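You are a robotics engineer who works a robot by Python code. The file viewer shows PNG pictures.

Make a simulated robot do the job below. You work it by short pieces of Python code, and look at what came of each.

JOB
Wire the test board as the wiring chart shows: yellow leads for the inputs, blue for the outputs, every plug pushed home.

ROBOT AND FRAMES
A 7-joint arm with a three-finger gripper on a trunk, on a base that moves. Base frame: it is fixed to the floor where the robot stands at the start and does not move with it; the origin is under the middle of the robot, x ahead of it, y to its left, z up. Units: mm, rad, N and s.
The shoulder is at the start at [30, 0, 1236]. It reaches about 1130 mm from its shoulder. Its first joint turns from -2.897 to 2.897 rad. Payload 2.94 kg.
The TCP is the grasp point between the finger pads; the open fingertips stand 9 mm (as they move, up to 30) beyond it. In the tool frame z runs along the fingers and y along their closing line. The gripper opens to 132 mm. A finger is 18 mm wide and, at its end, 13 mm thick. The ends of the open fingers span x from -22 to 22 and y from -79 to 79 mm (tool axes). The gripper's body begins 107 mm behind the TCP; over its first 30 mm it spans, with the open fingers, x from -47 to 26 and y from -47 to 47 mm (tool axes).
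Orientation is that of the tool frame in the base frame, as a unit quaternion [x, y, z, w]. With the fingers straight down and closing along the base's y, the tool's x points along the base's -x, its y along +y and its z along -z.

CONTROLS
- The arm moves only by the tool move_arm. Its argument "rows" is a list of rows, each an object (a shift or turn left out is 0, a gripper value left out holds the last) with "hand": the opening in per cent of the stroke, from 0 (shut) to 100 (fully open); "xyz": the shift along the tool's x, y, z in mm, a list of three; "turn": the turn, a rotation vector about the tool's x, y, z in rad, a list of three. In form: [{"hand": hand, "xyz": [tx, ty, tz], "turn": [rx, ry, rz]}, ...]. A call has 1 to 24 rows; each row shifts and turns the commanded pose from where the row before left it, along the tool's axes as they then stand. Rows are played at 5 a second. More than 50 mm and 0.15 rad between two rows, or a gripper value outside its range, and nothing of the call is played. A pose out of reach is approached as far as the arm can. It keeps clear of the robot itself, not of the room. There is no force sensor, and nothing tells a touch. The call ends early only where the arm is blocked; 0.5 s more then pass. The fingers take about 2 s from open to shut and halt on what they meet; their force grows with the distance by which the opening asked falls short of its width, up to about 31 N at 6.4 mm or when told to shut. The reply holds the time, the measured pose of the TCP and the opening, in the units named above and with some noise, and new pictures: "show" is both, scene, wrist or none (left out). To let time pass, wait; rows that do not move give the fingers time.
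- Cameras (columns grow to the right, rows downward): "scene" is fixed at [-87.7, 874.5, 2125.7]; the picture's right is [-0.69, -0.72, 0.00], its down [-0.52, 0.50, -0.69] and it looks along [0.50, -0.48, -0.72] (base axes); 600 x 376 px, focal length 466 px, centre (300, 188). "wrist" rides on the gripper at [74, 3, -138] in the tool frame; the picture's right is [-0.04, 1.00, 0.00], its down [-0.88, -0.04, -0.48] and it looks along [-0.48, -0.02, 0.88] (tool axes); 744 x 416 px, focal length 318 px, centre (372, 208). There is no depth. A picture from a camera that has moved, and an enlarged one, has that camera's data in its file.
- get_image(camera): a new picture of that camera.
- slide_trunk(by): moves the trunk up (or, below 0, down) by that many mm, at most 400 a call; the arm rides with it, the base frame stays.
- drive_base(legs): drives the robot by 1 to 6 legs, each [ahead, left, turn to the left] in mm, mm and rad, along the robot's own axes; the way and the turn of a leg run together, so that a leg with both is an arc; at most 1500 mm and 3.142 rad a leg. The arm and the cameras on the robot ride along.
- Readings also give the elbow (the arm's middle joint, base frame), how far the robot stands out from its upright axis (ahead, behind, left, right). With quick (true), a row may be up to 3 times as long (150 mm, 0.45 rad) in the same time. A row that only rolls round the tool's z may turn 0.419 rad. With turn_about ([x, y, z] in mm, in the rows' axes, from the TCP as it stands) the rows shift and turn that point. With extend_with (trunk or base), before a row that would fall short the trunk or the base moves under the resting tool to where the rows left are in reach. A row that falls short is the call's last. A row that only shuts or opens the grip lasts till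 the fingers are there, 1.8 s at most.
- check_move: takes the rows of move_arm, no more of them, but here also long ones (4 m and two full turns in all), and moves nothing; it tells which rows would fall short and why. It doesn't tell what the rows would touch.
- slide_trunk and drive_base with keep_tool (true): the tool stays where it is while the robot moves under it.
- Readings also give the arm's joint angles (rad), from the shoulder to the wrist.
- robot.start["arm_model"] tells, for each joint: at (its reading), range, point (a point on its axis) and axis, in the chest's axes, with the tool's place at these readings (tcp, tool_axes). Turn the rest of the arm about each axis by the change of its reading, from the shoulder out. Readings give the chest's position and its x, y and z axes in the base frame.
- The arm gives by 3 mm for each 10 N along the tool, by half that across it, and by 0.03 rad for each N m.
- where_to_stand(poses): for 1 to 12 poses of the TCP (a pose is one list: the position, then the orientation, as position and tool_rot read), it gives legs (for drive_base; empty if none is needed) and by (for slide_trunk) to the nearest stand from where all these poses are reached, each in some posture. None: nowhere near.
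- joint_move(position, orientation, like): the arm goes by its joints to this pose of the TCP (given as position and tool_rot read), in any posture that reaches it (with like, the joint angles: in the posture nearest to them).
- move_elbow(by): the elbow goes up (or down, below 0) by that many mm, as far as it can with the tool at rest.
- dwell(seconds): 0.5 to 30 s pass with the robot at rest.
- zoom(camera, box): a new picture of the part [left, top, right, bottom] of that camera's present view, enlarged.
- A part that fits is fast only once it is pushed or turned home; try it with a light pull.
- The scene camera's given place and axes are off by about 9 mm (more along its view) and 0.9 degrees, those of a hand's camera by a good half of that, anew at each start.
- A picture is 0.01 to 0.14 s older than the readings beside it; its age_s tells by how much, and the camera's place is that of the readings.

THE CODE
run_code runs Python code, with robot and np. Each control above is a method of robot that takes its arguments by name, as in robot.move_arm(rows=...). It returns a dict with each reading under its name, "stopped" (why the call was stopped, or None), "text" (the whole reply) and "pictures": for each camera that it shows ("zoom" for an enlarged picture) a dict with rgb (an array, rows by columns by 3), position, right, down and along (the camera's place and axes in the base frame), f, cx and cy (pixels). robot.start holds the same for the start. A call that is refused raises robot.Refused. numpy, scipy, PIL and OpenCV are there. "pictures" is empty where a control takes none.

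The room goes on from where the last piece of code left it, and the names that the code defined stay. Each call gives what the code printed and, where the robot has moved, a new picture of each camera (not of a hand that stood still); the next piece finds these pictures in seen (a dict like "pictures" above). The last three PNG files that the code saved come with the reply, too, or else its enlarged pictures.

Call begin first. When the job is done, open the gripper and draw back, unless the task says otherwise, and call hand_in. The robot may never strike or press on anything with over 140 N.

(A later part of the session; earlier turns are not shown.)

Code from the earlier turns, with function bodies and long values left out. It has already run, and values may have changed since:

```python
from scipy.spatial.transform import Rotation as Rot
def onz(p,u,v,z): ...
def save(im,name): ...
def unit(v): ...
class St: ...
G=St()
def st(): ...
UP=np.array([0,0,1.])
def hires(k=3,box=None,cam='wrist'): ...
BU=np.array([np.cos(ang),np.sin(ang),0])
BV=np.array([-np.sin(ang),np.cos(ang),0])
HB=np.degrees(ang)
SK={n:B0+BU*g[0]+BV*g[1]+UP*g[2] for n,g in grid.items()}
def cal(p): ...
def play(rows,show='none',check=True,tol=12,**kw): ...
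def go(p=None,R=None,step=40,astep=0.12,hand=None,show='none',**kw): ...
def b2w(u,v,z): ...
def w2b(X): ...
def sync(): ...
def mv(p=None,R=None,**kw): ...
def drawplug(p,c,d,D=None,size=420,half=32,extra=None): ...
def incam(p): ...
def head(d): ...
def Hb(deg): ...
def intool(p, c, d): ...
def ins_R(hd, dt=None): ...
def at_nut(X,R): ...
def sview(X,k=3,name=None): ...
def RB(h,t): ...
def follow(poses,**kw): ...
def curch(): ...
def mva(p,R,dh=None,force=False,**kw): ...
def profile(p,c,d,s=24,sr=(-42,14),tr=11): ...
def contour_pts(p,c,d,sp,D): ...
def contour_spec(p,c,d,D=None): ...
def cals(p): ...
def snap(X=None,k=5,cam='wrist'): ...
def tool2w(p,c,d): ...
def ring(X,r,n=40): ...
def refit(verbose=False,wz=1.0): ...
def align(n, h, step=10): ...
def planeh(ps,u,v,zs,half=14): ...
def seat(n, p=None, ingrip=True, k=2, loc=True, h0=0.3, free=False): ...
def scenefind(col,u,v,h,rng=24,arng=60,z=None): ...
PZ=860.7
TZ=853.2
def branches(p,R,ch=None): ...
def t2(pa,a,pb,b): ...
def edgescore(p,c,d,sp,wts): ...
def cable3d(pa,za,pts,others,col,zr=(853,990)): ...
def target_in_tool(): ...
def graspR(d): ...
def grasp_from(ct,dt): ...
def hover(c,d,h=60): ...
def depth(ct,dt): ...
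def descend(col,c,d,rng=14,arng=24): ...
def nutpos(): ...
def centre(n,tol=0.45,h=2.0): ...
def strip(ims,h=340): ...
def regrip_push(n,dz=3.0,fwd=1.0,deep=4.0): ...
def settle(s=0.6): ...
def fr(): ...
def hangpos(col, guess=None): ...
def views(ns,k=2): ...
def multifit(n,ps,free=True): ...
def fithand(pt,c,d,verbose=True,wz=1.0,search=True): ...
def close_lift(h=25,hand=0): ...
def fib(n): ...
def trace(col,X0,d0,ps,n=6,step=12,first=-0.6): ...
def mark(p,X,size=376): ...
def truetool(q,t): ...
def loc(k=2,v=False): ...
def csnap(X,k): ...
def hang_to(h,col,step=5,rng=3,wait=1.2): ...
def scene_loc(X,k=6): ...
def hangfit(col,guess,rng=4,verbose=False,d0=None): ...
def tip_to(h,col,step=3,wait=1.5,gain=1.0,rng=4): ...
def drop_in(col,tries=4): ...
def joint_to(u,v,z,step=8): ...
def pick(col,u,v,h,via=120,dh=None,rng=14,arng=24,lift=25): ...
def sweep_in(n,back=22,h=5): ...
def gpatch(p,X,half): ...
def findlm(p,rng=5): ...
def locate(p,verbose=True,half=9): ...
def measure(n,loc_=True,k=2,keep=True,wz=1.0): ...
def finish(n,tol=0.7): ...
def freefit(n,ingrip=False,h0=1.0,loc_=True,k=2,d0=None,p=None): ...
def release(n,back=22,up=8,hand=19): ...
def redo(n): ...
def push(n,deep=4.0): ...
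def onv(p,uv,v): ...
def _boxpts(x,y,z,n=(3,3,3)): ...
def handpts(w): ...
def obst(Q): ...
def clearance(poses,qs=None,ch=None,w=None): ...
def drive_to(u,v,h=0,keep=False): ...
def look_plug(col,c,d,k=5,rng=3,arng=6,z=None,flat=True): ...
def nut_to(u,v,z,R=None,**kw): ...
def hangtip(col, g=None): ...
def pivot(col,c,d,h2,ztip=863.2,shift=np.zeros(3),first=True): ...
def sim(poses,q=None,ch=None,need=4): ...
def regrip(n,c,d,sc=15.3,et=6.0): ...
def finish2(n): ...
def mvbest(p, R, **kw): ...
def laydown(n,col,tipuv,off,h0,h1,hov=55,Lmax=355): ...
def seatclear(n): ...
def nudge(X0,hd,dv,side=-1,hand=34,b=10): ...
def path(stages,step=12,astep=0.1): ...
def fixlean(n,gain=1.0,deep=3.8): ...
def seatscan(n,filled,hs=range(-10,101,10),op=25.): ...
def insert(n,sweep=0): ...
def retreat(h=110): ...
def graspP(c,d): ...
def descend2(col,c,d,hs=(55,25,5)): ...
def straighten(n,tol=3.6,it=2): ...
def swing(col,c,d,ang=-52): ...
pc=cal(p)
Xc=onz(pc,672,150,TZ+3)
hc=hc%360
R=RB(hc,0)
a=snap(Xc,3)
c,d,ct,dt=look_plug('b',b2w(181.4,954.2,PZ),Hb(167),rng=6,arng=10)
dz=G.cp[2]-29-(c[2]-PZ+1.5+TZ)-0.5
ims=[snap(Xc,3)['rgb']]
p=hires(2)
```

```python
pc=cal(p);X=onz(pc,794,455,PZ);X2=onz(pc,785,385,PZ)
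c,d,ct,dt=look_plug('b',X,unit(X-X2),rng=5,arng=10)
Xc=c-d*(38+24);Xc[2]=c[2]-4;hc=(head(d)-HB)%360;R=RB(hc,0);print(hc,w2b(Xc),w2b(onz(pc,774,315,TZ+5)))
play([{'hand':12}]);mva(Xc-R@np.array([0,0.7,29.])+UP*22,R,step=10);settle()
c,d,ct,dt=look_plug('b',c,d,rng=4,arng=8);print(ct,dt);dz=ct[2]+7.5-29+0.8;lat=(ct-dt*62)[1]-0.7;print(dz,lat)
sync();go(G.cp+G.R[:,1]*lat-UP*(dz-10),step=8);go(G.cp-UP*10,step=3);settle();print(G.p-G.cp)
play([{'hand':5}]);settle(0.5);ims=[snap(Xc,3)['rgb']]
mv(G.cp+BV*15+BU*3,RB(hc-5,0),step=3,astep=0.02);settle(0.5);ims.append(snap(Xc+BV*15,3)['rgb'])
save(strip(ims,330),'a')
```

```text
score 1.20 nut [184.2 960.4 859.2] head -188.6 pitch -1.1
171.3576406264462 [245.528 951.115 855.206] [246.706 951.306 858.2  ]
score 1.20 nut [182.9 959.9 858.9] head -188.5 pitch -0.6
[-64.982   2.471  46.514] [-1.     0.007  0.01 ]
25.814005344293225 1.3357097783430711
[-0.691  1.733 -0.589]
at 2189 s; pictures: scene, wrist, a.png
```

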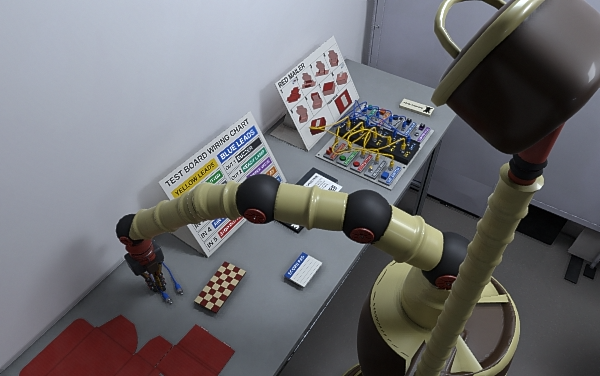

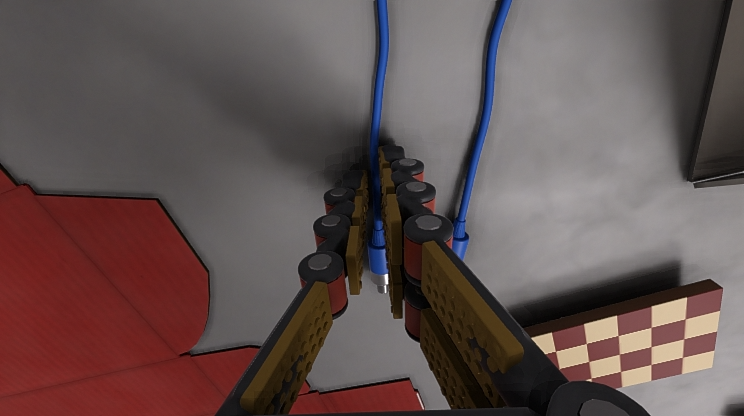

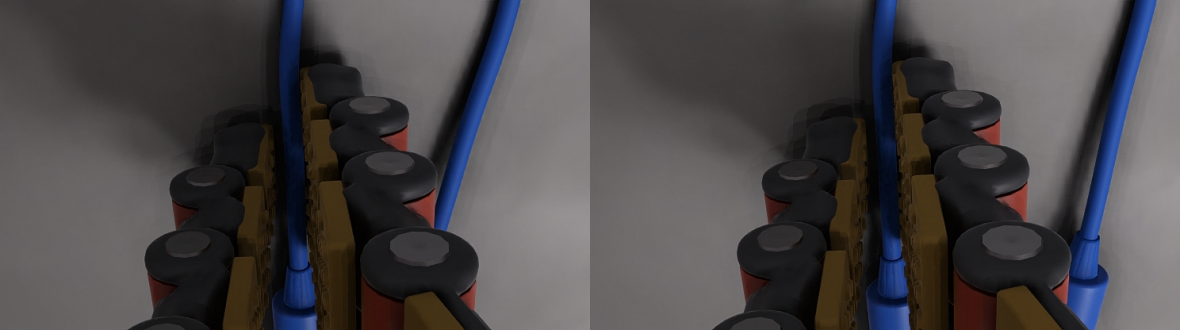

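```python
mv(G.cp+BV*18+BU*4,RB(hc-17,0),step=3,astep=0.02);settle(0.5);ims=[snap(Xc+BV*30,3)['rgb']]
play([{'hand':12}]);settle(0.5);go(G.cp+UP*60,step=8);settle(1.5);play([{'hand':40}]);settle()
save(strip(ims,330),'a')
```

```text
at 2199 s; pictures: scene, wrist, a.png
```

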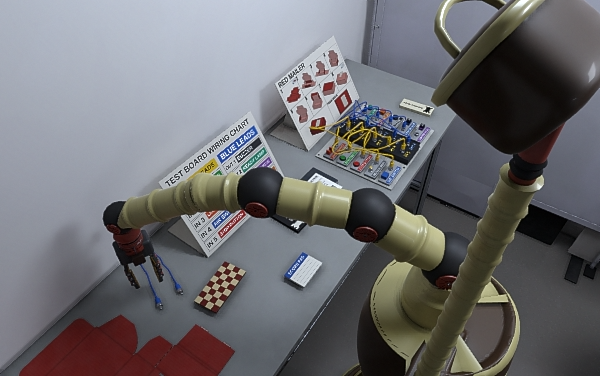

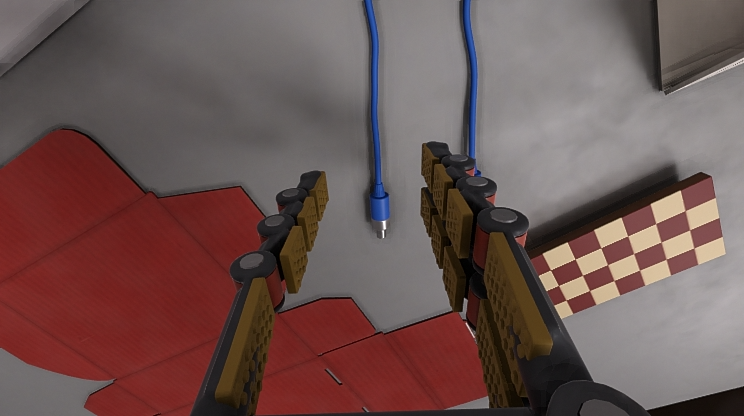

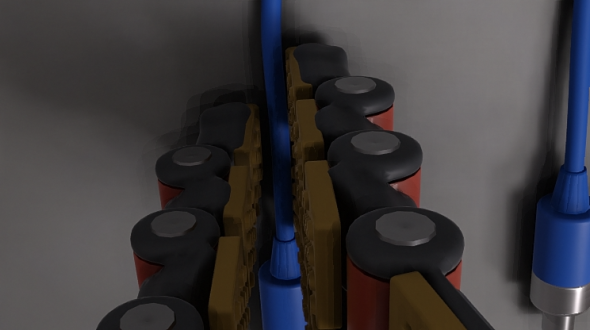

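```python
pc=cal(seen['wrist']);X=onz(pc,381,228,PZ);X2=onz(pc,379,192,PZ);h=(head(unit(X-X2))-HB)%360;print(w2b(X),h)
drive_to(-500,790,keep=True);st()
u,v,_=w2b(X);G.loud=True
ok=pick('b',u,v,h,via=0,rng=14,arng=20);print(ok);G.loud=False
save(strip(G.ims,330),'a')
```

```text
[ 196.43  1008.225  860.7  ] 154.88282885757147
base [-504.854  791.044    0.22 ] tcp [253.02  981.647 942.   ]
t 2201.9 p [765.7 687.8 942. ] z [-0.003  0.012 -1.   ] x [ 0.976 -0.219 -0.005] open 53.0 q [-0.244  0.826  0.372  1.033  0.012  0.901 -2.456] elb [444.9, 519.4, 1437.1] base [68.8, 334.2, 0.227] trunk [-306.0, 234.0]
sim miss 0.0 margin 0.54 jump 0.14 min|q6| 0.96 clear (50.3, 'walls', 4, 195) end [-0.25  1.17  0.1   0.78  0.1   1.46 -2.45]
score 1.19 nut [ 197.8 1007.3  859.2] head 154.9 pitch -0.8
score 1.20 nut [ 197.2 1007.6  859.3] head 154.8 pitch -0.4
score 1.14 nut [ 198.1 1006.6  859.6] head 154.9 pitch -0.1
last step [ 0.246  0.841 -3.507]
meas-cmd [-1.146  1.359  0.607] rot [0. 0. 0.]
score 1.15 nut [ 198.6 1006.5  858.5] head 154.9 pitch -0.3
depth past axis: outer finger 10.4 thumb 6.0 third 1.5; nut ahead of centre 13.1 side 0.78
correct [ 1.154 -1.04   0.144]
score 1.15 nut [ 198.9 1007.5  859. ] head 154.8 pitch -0.1
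depth past axis: outer finger 9.3 thumb 4.9 third 0.4; nut ahead of centre 14.2
inliers [(54, 113)]
in hand [-13.924   0.546  31.678] [-0.939 -0.001  0.343] moved [-0.56  -0.073 -0.261]
opening 14.7 depth past axis: outer finger 9.8 thumb 5.3 third 0.9; nut ahead of centre 14.8
True
at 2216 s; pictures: scene, wrist, a.png
```

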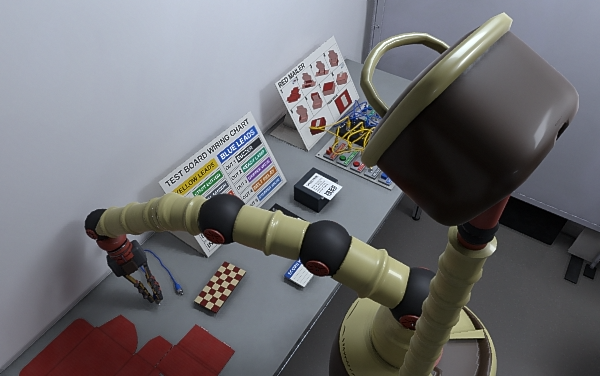

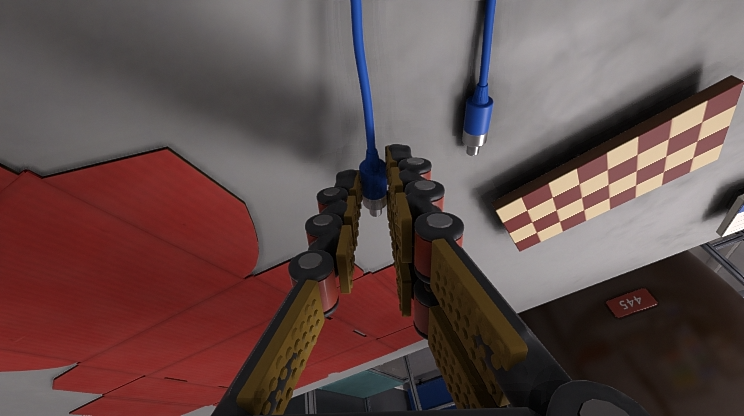

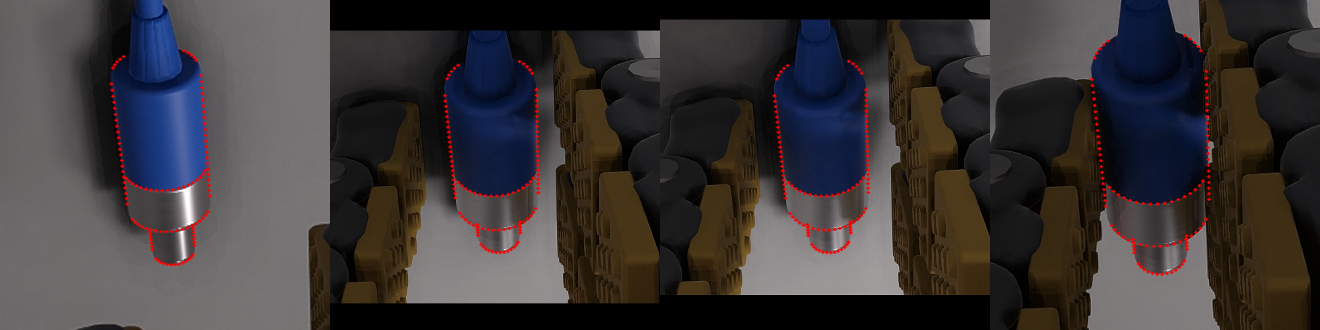

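```python
G.loud=True
nut_to(200,1000,1000,RB(152,0),step=7);settle(0.5);ims=[sview(b2w(230,950,900),4)]
nut_to(190,995,1160,RB(148,-12),step=7);settle(0.5);ims.append(sview(b2w(230,950,900),4))
nut_to(170,990,1330,RB(140,-15),step=7);settle(1.5);ims.append(sview(b2w(230,950,950),4));G.loud=False;st()
save(strip(ims,300),'a')
```

```text
sim miss 0.0 margin 0.55 jump 0.03 min|q6| 0.94 clear (52.1, 'walls', 0, 195) end [-0.28  0.67  0.3   1.22  0.    0.94 -2.37]
sim miss 0.0 margin 0.63 jump 0.01 min|q6| 0.96 clear (125.6, 'walls', 0, 172) end [-0.34  0.39  0.33  1.28 -0.19  1.02 -2.15]
sim miss 0.0 margin 0.66 jump 0.01 min|q6| 1.02 clear (170.7, 'walls', 0, 174) end [-0.37  0.3   0.25  1.12 -0.23  1.35 -2.03]
t 2237.1 p [ 685.5  675.9 1367.8] z [ 0.237 -0.118 -0.964] x [ 0.858 -0.441  0.265] open 14.7 q [-0.379  0.311  0.197  1.164 -0.241  1.34  -2.018] elb [276.2, 466.1, 1630.8] base [68.8, 334.1, 0.227] trunk [-306.0, 234.0]
at 2237 s; pictures: scene, wrist, a.png
```

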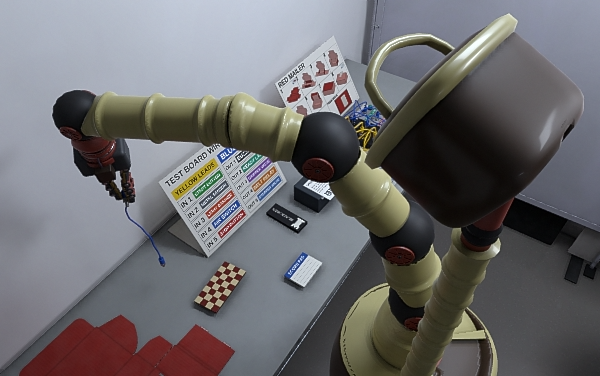

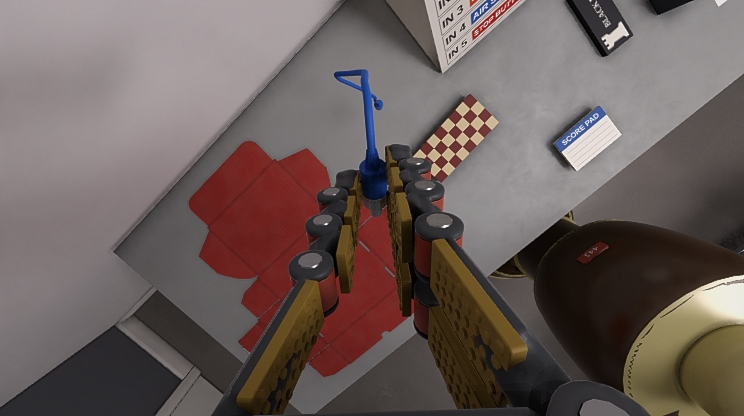

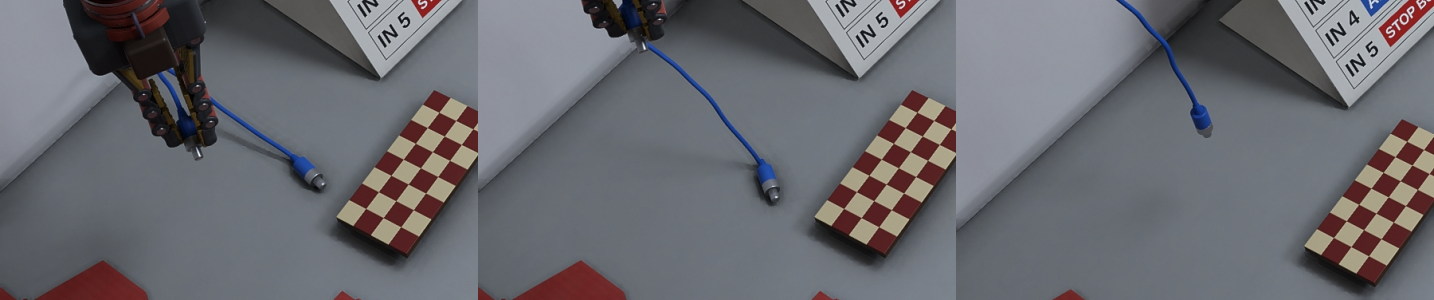

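```python
nut_to(20,980,1370,RB(20,0),step=12,astep=0.1);nut_to(0,900,1400,RB(-80,-15),step=12,astep=0.1);nut_to(-30,780,1440,ins_R(70),step=12,astep=0.08)
drive_to(-560,480,keep=True);nut_to(-50,380,1440,step=14);drive_to(-640,170,keep=True)
nut_to(-90,-300,1440,ins_R(30),step=14,astep=0.08);nut_to(80,-400,1320,ins_R(-8),step=10,astep=0.06);settle(4);st()
X=hangtip('b');off=X-nutpos()
p,c,d=refit();G.ct,G.dt=c,d
print(branches(at_nut(SK['GRIP'],ins_R(-11)),ins_R(-11)));seatscan('GRIP',[],range(-30,6,5))
save(strip([sview(X+UP*30,4),drawplug(incam(p),c,d,size=330,half=24)],330),'a')
```

```text
base [-559.762  485.828    0.106] tcp [ -37.082  762.003 1462.4  ]
base [-638.611  170.458   -0.123] tcp [ -60.27   353.915 1462.1  ]
t 2301.4 p [ 877.5 -697.5 1341.9] z [ 0.933  0.081 -0.351] x [0.35  0.029 0.936] open 14.7 q [0.909 0.424 0.333 1.251 1.527 0.716 1.299] elb [317.6, -467.1, 1576.8] base [75.7, -300.5, 0.221] trunk [-306.0, 234.0]
hanging tip [ 118. -395.  973.] score 1.80 from nut [  38.    3. -345.]
inliers [(56, 113)]
in hand [-14.338   0.815  30.583] [-0.959  0.013  0.283] moved [-0.414  0.268 -1.095]
[array([ 0.833,  0.781,  0.651,  1.981,  2.53 ,  1.506, -0.15 ]), array([ 0.833,  0.782,  0.649,  1.982, -0.612, -1.506,  2.992])]
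GRIP  -30:13(R5) -25:12(R5) -20:11(R5) -15:11(R5) -10:10(R5) -5:9(R5) 0:7(R5) 5:6(R5)
at 2304 s; pictures: scene, wrist, a.png
```

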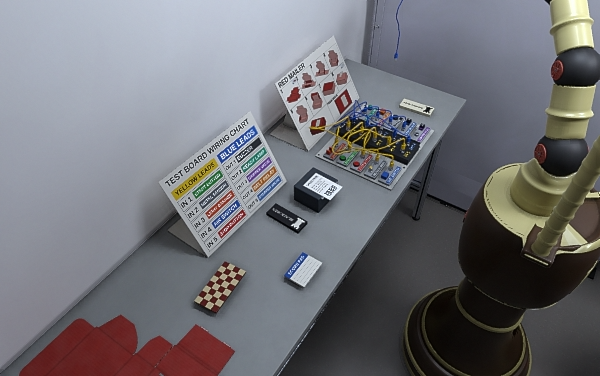

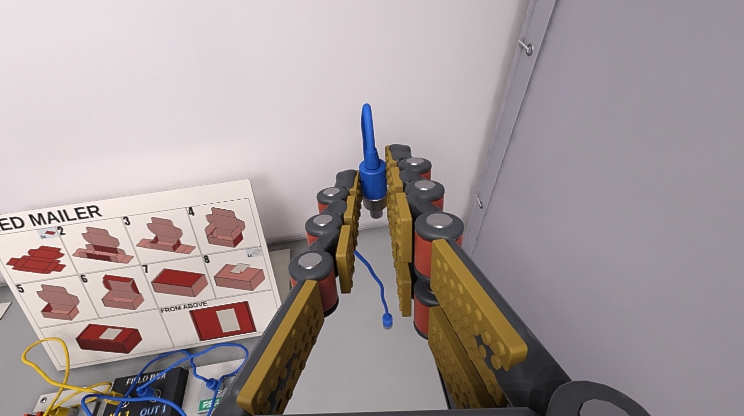

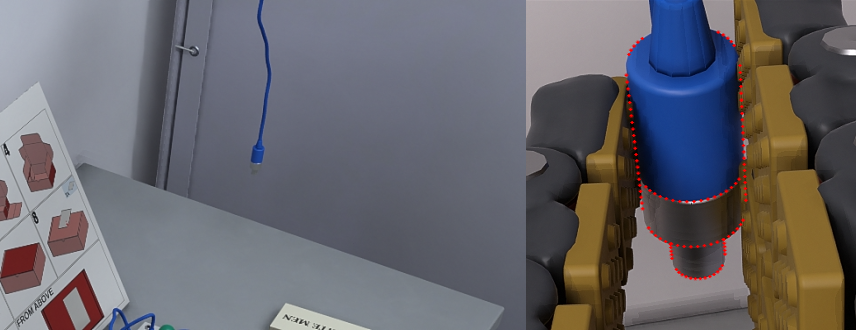

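```python
laydown('GRIP','b',(225,-385),off-UP*4,-8,-12,hov=70,Lmax=345)
ims=G.ims;measure('GRIP');seatclear('GRIP');st()
save(strip(ims+[G.im],330),'a')
```

```text
tip-socket [-2.2  -0.76 62.45] lean [-0.9  0.2] in hand [-14.3   0.8  30.5] [-0.96  0.01  0.28]
clearance at seat [(15.3, 'R5'), (34.2, 'fieldbox'), (47.0, 'STOPPER'), (47.8, 'R4')]
t 2324.0 p [ 616.3 -470.2  976.5] z [ 0.956  0.017 -0.294] x [ 0.294 -0.007  0.956] open 14.7 q [0.838 0.127 1.239 1.747 2.508 1.251 0.03 ] elb [313.7, -440.9, 1467.2] base [75.7, -300.5, 0.221] trunk [-306.0, 234.0]
at 2324 s; pictures: scene, wrist, a.png
```

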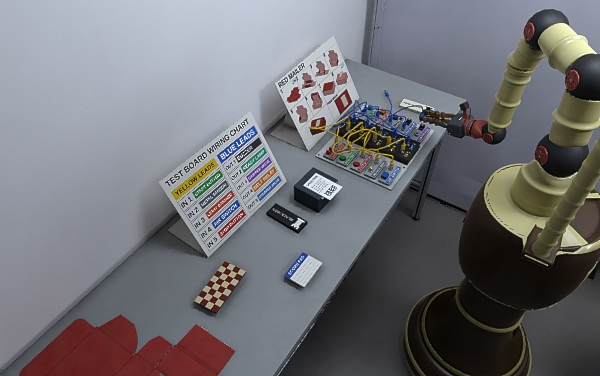

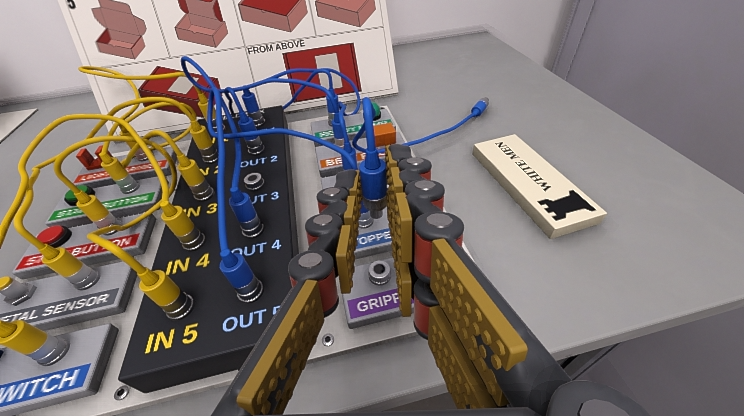

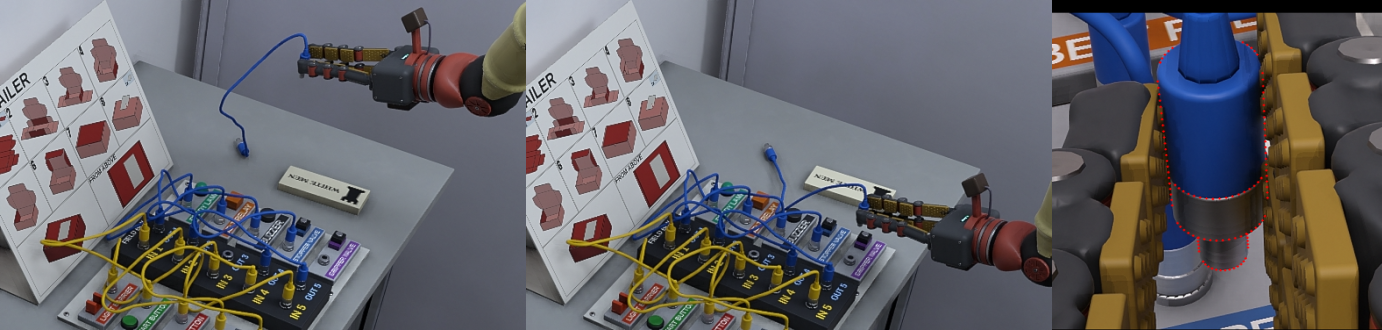

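```python
align('GRIP',25);measure('GRIP');seatclear('GRIP');ok=insert('GRIP');print(ok)
save(strip(G.ims,330),'a')
```

```text
tip-socket [ 2.38  0.85 25.74] lean [-0.  -0.3] in hand [-14.3   0.8  30.5] [-0.96   0.012  0.279]
clearance at seat [(15.4, 'R5'), (33.8, 'fieldbox'), (47.4, 'STOPPER'), (48.4, 'R4')]
tip-socket [-1.37  0.45 10.47] lean [-0.1  0.1] in hand [-14.3   0.8  30.4] [-0.962  0.012  0.273]
tip-socket [0.52 0.18 1.46] lean [0.3 0. ] in hand [-14.3   0.8  30.5] [-0.96   0.012  0.279]
centred True
lag [ 0.766 -0.311  0.159]
tip-socket [-0.61 -0.07 -3.75] lean [-1.5 -0.1] in hand [-14.5   0.9  29.9] [-0.97   0.021  0.244]
pushed, lag [ 1.266 -0.911  3.159] 14.7
GRIP fit 21 gap -0.28 top leans fwd/right [2.4 0.8]
pull, lag [ 1.566 -1.211 -2.941]
GRIP fit 20 gap -0.34 top leans fwd/right [3.2 1. ]
home True
GRIP fit 67 gap -0.17 top leans fwd/right [3.2 1.2]
RESULT GRIP [-0.17  3.46]
GRIP fit 67 gap -0.16 top leans fwd/right [3.2 1.2]
GRIP fit 69 gap 0.06 top leans fwd/right [2.4 1.2]
depth past axis: outer finger 8.7 thumb 5.6 third 2.6; nut ahead of centre 14.9 side -0.1
lag [ 0.813 -0.603  3.5  ]
GRIP fit 69 gap -0.25 top leans fwd/right [2.9 1.6]
FIX [-0.25  3.35]
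True
at 2352 s; pictures: scene, wrist, a.png
```

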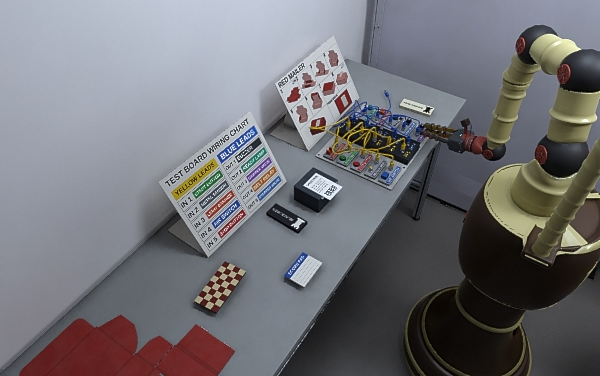

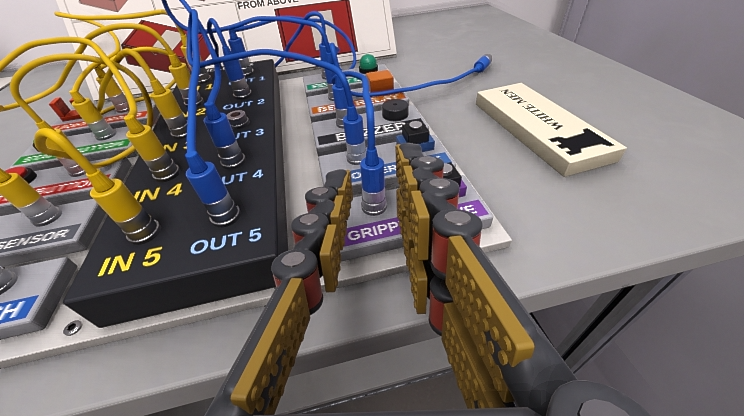

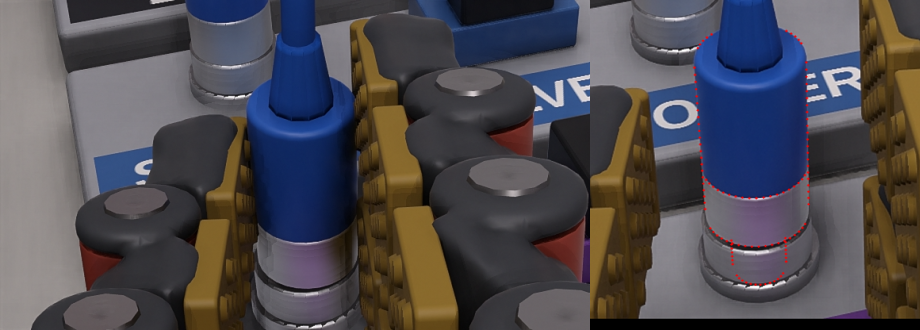

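```python
print(np.round(fixlean('GRIP',1.6,4.5),2))
save(strip(G.ims,450),'a')
```

```text
GRIP fit 69 gap -0.27 top leans fwd/right [3.  1.7]
GRIP fit 69 gap -0.03 top leans fwd/right [2.2 1.7]
depth past axis: outer finger 9.9 thumb 6.8 third 3.8; nut ahead of centre 13.2 side 1.8
lag [ 1.422 -1.135  4.2  ]
GRIP fit 67 gap -0.29 top leans fwd/right [1.9 1.6]
[-0.29  2.53]
at 2364 s; pictures: scene, wrist, a.png
```

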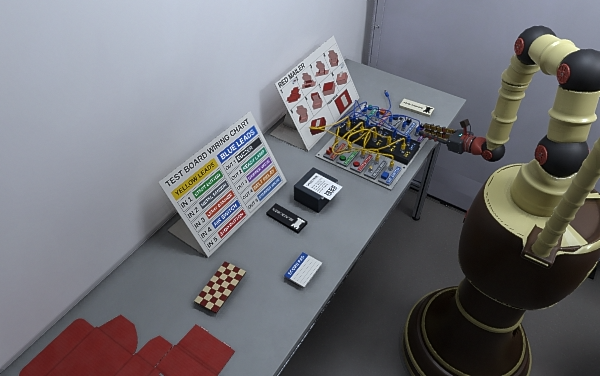

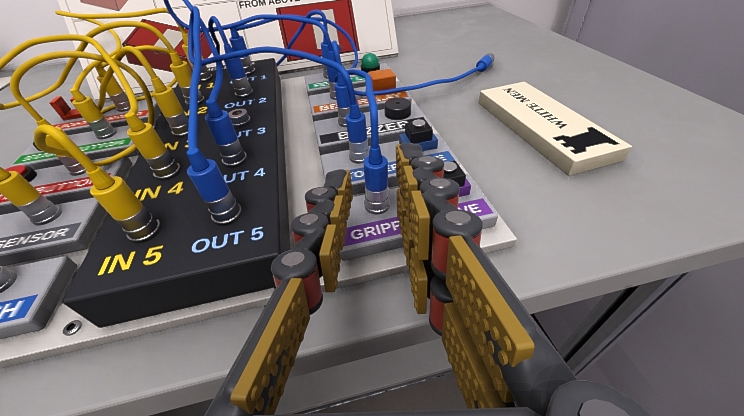

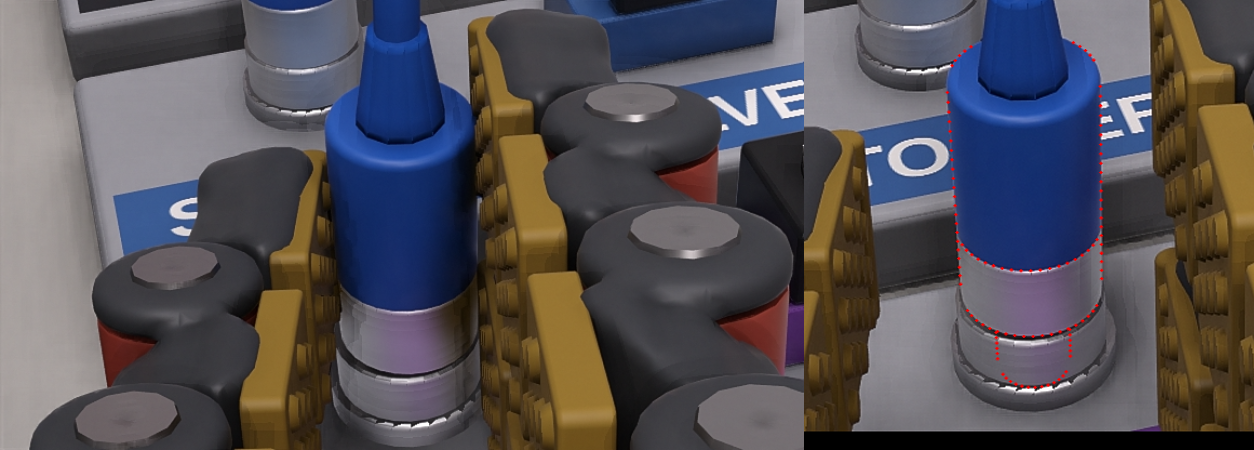

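```python
n='GRIP';c,d=freefit(n,False,0.3);c,d=regrip(n,c,d)
play([{'hand':13}]);play([{'hand':0}]);settle(0.5);sync();go(G.cp-UP*3.5,step=1.5);settle(0.5);ims=[]
for i in range(4):
    c,d=freefit(n,True,0.2);l=-d.copy();l[2]=0;a=csnap(SK[n]+UP*5,6)['rgb'];ims.append(a[130:300,290:450]);print(G.p-G.cp)
    if np.degrees(np.linalg.norm(l))<1.0 or i==3: break
    go(G.cp-unit(l)*1.3,step=1.5);settle(0.6)
save(strip(ims,340),'a')
```

```text
GRIP fit 65 gap -0.24 top leans fwd/right [1.8 1.6]
GRIP fit 69 gap -0.02 top leans fwd/right [1.2 1.6]
depth past axis: outer finger 9.3 thumb 6.0 third 2.7; nut ahead of centre 13.6 side -0.1
GRIP fit 21 gap -0.22 top leans fwd/right [1.2 2.2]
[-0.2 -0.1  3.3]
GRIP fit 21 gap -0.23 top leans fwd/right [1.2 2.2]
[ 0.454 -1.223  3.2  ]
GRIP fit 21 gap -0.46 top leans fwd/right [1.8 2. ]
[ 1.004 -2.15   3.2  ]
GRIP fit 21 gap -0.41 top leans fwd/right [1.7 2. ]
[ 1.888 -3.002  3.2  ]
at 2373 s; pictures: scene, wrist, a.png
```

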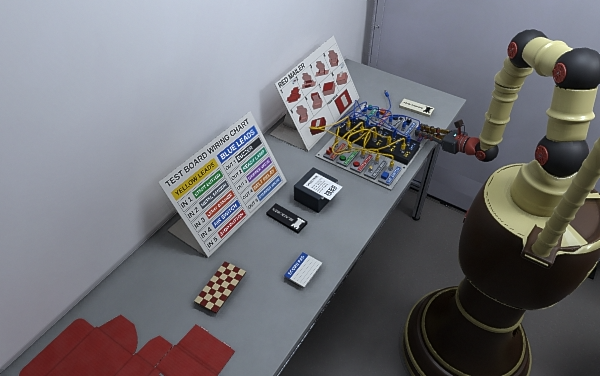

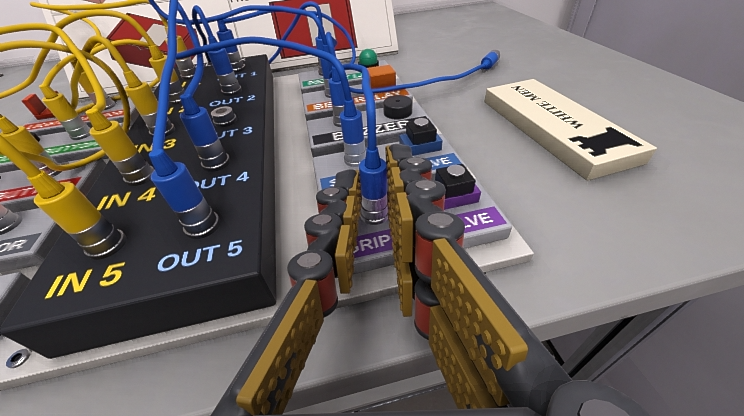

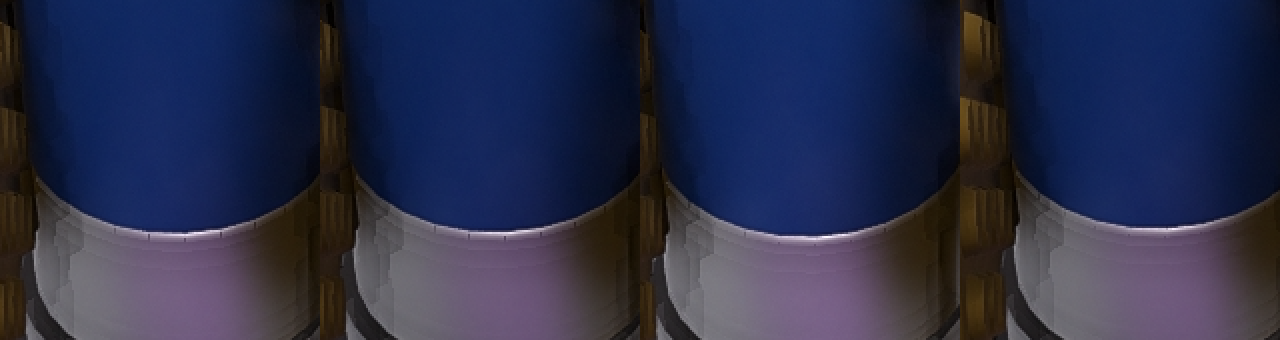

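```python
lag=G.p-G.cp;go(G.cp+np.array([lag[0],lag[1],0]),step=1.5);settle(0.6);ims=[]
for i in range(3):
    c,d=freefit(n,True,0.2);a=csnap(SK[n]+UP*5,6)['rgb'];ims.append(a[215:416,260:480]);print(G.p-G.cp)
    ax=np.cross(d,-UP);ang=np.degrees(np.linalg.norm(ax))
    if ang<0.9 or i==2: break
    Rr=Rot.from_rotvec(ax).as_matrix();piv=G.cp+G.cR@intool(G.ps,c,d)[0]
    go(piv+Rr@(G.cp-piv),Rr@G.cR,step=1.5);settle(0.8)
save(strip(ims,340),'a')
```

```text
GRIP fit 21 gap -0.41 top leans fwd/right [1.8 2. ]
[ 0.1 -0.1  3.2]
GRIP fit 22 gap -0.48 top leans fwd/right [-0.2  0.3]
[-1.144 -1.713  4.253]
at 2376 s; pictures: scene, wrist, a.png
```

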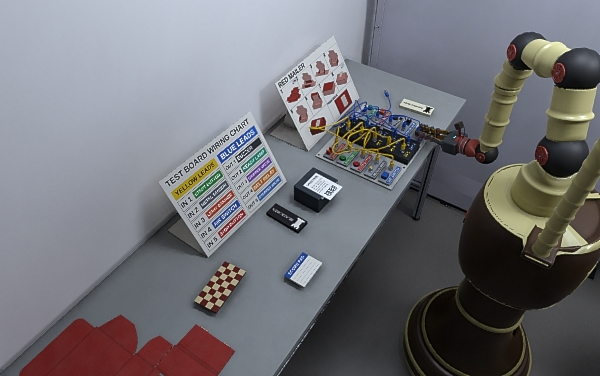

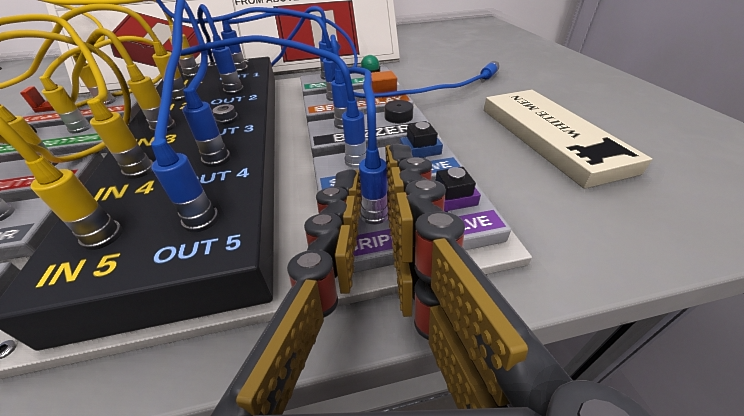

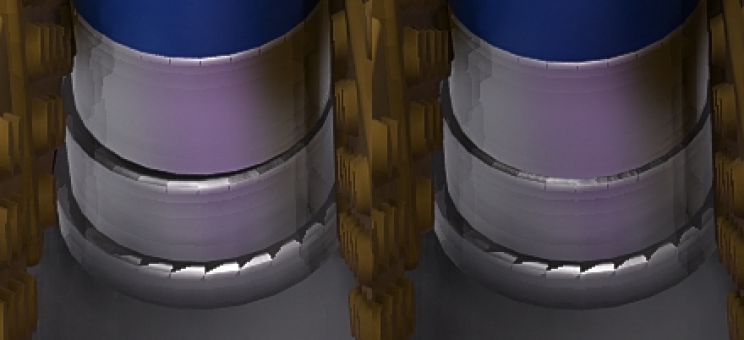

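```python
def unload(up=3.3):
    lag=G.p-G.cp;go(G.cp+np.array([lag[0],lag[1],0])*0.7+UP*(lag[2]-0.9),step=1.5);settle(0.5)
unload();G.ims=[];print(np.round(release(n),2))
def uprightfix(n,deep=3.8):
    c,d=freefit(n,False,0.3);c,d=regrip(n,c,d)
    play([{'hand':13}]);play([{'hand':0}]);settle(0.5);sync();go(G.cp-UP*deep,step=1.5);settle(0.5);G.ims=[]
    for i in range(3):
        c,d=freefit(n,True,0.2);G.ims.append(csnap(SK[n]+UP*5,6)['rgb'][215:416,260:480])
        ax=np.cross(d,-UP);ang=np.degrees(np.linalg.norm(ax))
        if ang<0.9 or i==2: break
        Rr=Rot.from_rotvec(ax*min(1,2.8/ang)).as_matrix();piv=G.cp+G.cR@intool(G.ps,c,d)[0]
        go(piv+Rr@(G.cp-piv),Rr@G.cR,step=1.5);settle(0.8)
    unload();return release(n)
save(strip([G.im,csnap(SK[n]+UP*5,6)['rgb']],416),'a')
```

```text
GRIP fit 67 gap -0.61 top leans fwd/right [1.  0.5]
[-0.61  1.11]
at 2380 s; pictures: scene, wrist, a.png
```

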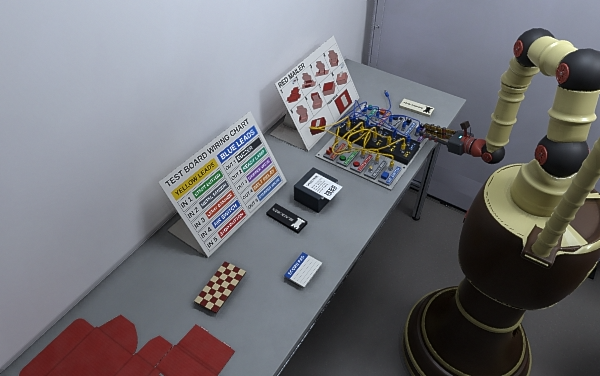

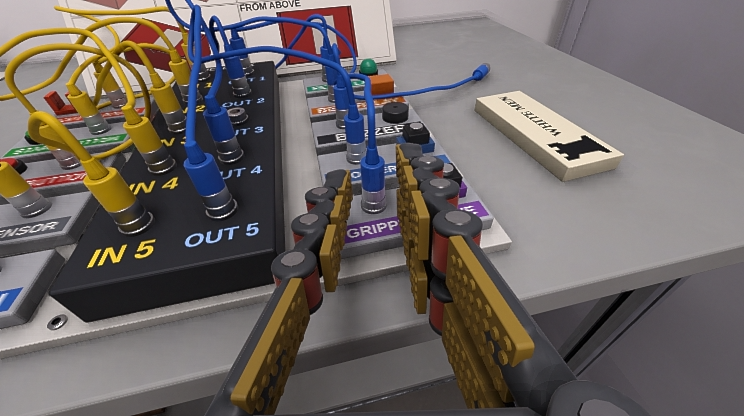

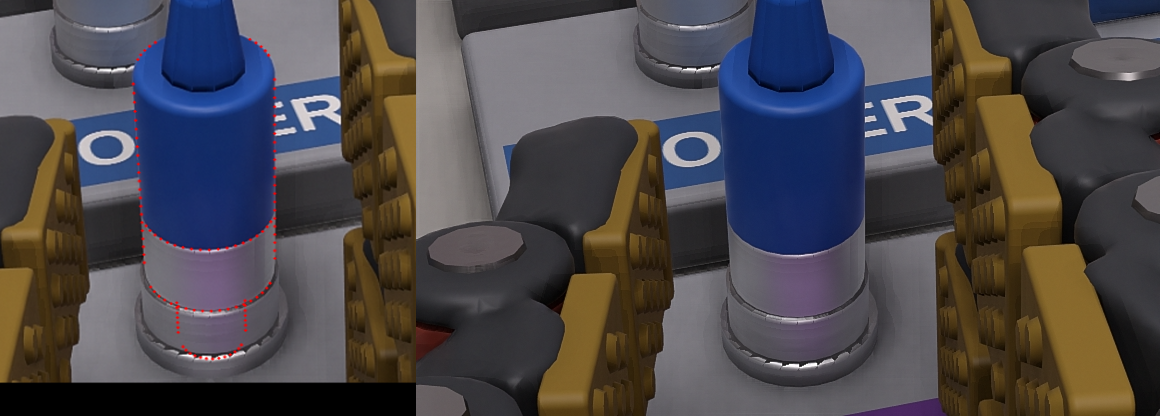

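```python
retreat(130);settle(1)
c,d=scenefind('b',150,-330,-40,rng=36,arng=50);i1=G.im;i2=sview(b2w(40,-170,890),6)
mva(b2w(40,-280,1110),RB(-110,-15),step=25);drive_to(-600,-120,keep=True)
h=head(d)-HB;mva(c+UP*130-d*25,RB(h,10),step=25);settle();st()
c,d,_,_=look_plug('b',c,d,rng=10,arng=16)
save(strip([i1,i2,snap(c,2.5)['rgb']],380),'a')
```

```text
scene 0.96 [ 126.363 -333.407  861.7  ] head -42
base [-598.307 -117.81     0.048] tcp [  39.207 -281.352 1110.9  ]
t 2400.9 p [ 910.7 -608.8  989.9] z [ 0.153 -0.085 -0.985] x [-0.859  0.482 -0.175] open 25.1 q [ 0.251  0.569  0.431  1.339 -0.134  0.646  0.583] elb [536.9, -576.5, 1515.5] base [178.7, -572.7, 0.224] trunk [-306.0, 234.0]
score 1.20 nut [ 124.8 -330.1  859.7] head -46.8 pitch -0.1
at 2401 s; pictures: scene, wrist, a.png
```

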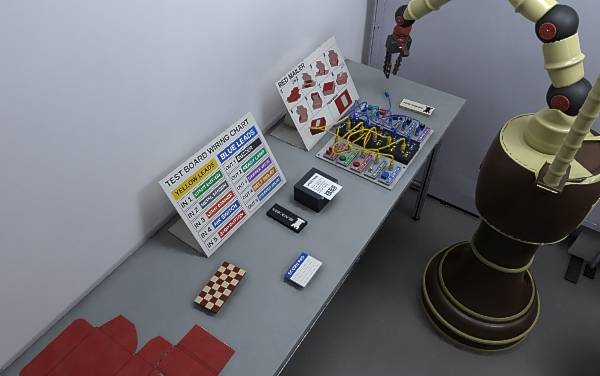

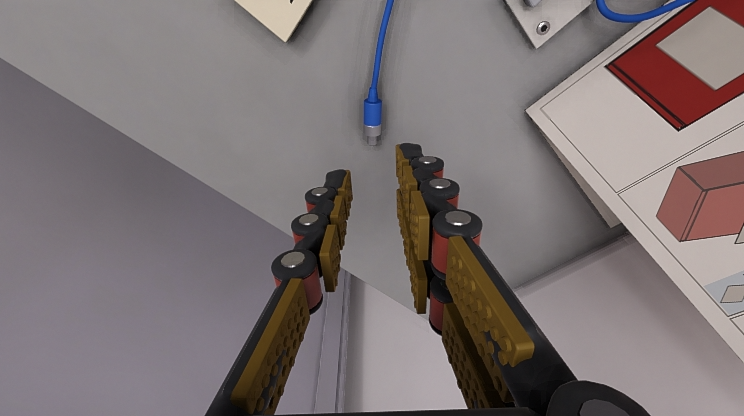

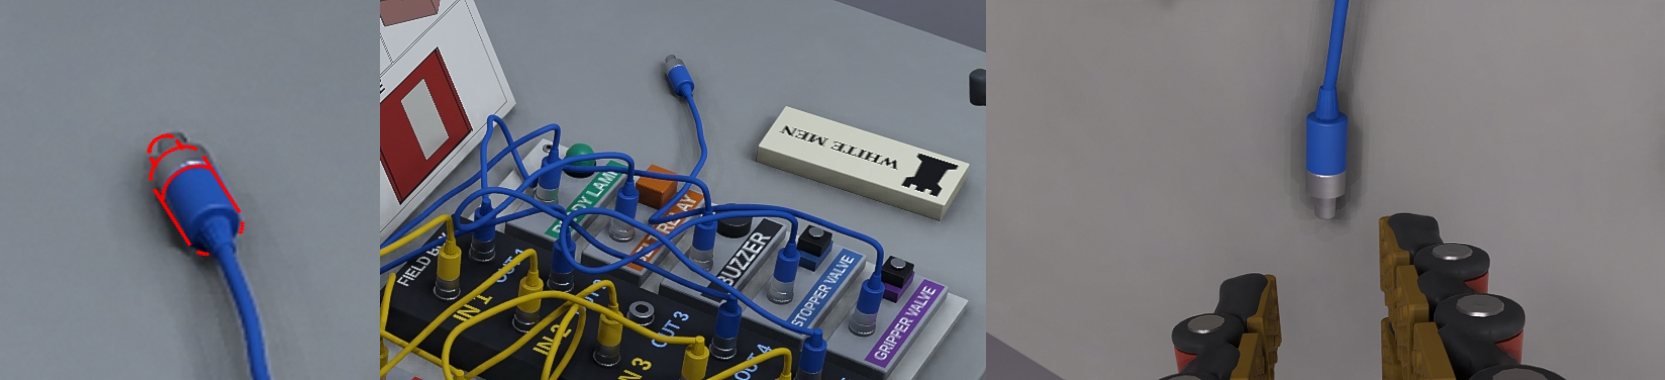

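```python
u,v,_=w2b(c)
ok=pick('b',u,v,head(d)-HB,via=0,rng=10,arng=16);print(ok);ims=G.ims
if ok:
    nut_to(70,-390,980,RB(-58,0),step=8);nut_to(-80,-478,1010,RB(-90,0),step=8);settle(1);ims=[ims[-1],sview(b2w(-20,-230,900),4)]
save(strip(ims,400),'a')
```

```text
score 1.20 nut [ 123.7 -331.2  859. ] head -46.7 pitch -0.3
score 1.20 nut [ 123.8 -330.7  858.9] head -46.5 pitch -0.2
score 1.20 nut [ 123.8 -330.7  860.8] head -46.7 pitch 0.5
last step [ 0.401  1.157 -3.959]
meas-cmd [-1.601 -1.257 -1.341] rot [0. 0. 0.]
score 1.18 nut [ 125.2 -330.4  859.7] head -46.6 pitch 0.2
depth past axis: outer finger 9.9 thumb 5.5 third 1.2; nut ahead of centre 14.3 side 0.46
inliers [(53, 113)]
in hand [-14.002   0.854  30.935] [-0.941  0.016  0.337] moved [-0.488 -0.456 -0.196]
opening 14.7 depth past axis: outer finger 10.3 thumb 5.9 third 1.6; nut ahead of centre 14.9
True
at 2424 s; pictures: scene, wrist, a.png
```

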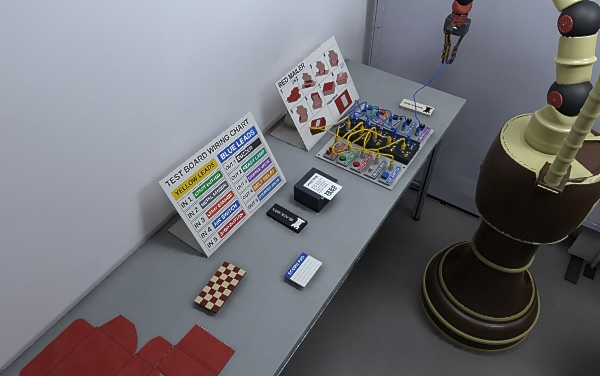

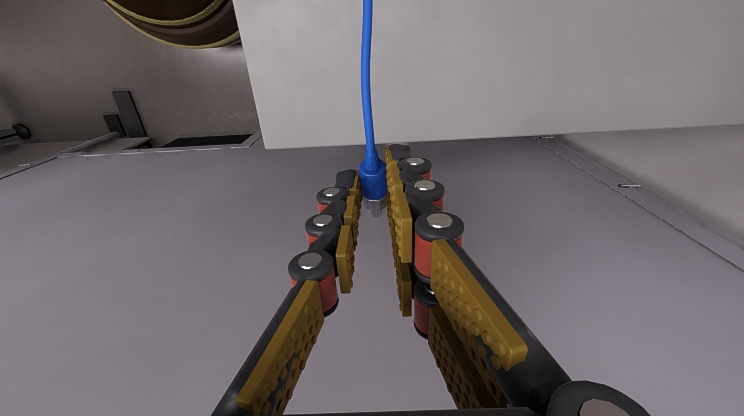

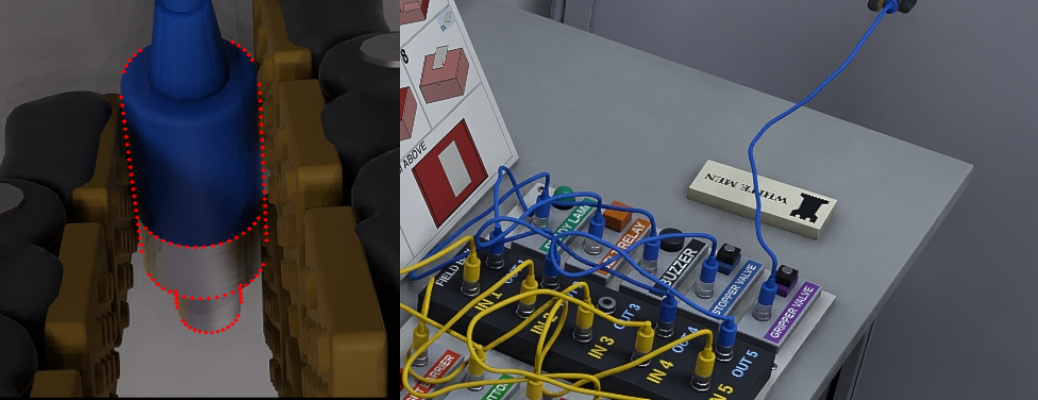

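```python
nut_to(-80,-380,1130,RB(-90,-10),step=12);nut_to(-40,-200,1150,RB(-90,-45),step=12);nut_to(0,-45,1060,ins_R(92),step=12);settle(1);st()
q=loc();a=csnap(SK['OUT3']+UP*40,2)
save(strip([a['rgb'],sview(b2w(0,-60,940),6)],420),'a')
```

```text
t 2437.7 p [ 752.  -393.6 1083. ] z [-0.247  0.909 -0.336] x [-0.068  0.33   0.942] open 14.7 q [0.339 0.595 0.487 1.461 1.072 1.489 0.569] elb [546.4, -606.9, 1496.8] base [178.8, -572.7, 0.224] trunk [-306.0, 234.0]
at 2438 s; pictures: scene, wrist, a.png
```

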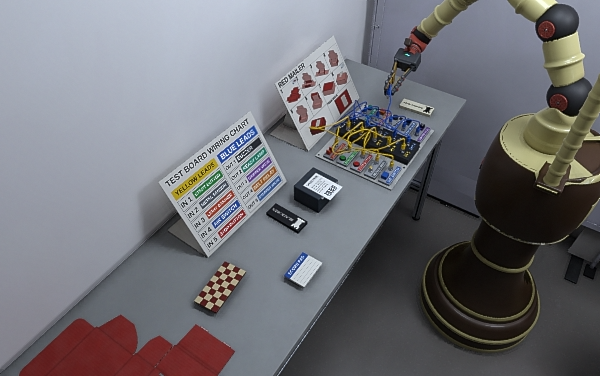

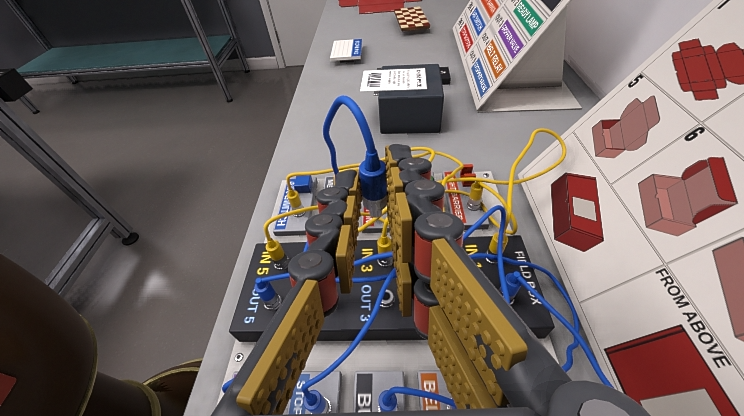

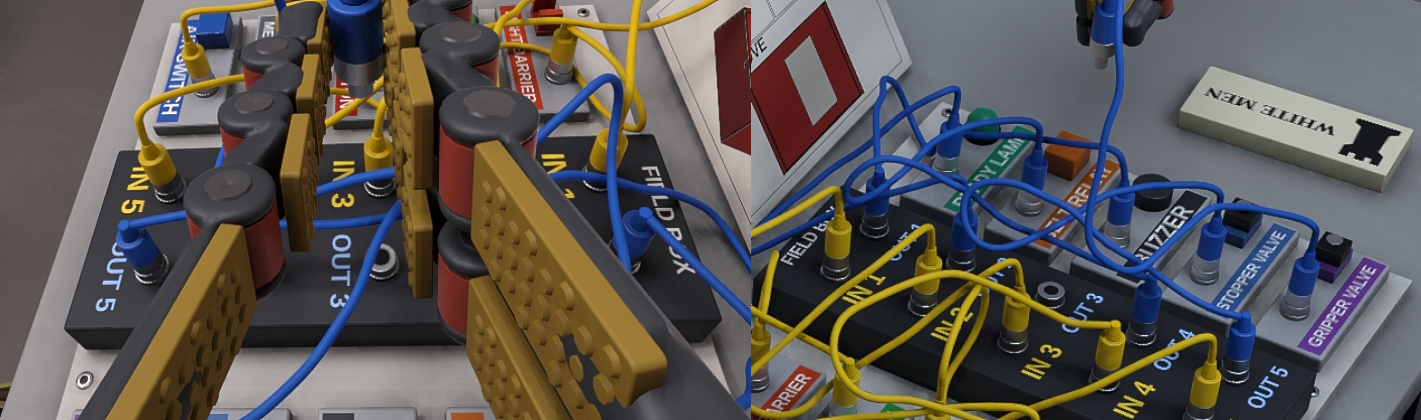

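```python
nut_to(22,-58,990,ins_R(95),step=10);settle(0.8);ims=[snap(SK['OUT3']+UP*40,2)['rgb']]
nut_to(22,-56,950,step=8);settle(0.8);ims+=[snap(SK['OUT3']+UP*30,2)['rgb'],sview(b2w(0,-60,940),6)]
measure('OUT3');seatclear('OUT3')
save(strip(ims,300),'a')
```

```text
tip-socket [ 21.17 -28.35  39.37] lean [-0.8  0.2] in hand [-14.1   0.5  30.9] [-0.94  -0.001  0.34 ]
clearance at seat [(2.8, 'fieldbox'), (12.2, 'BUZZ'), (12.3, 'BELT'), (19.6, 'R2')]
at 2444 s; pictures: scene, wrist, a.png
```

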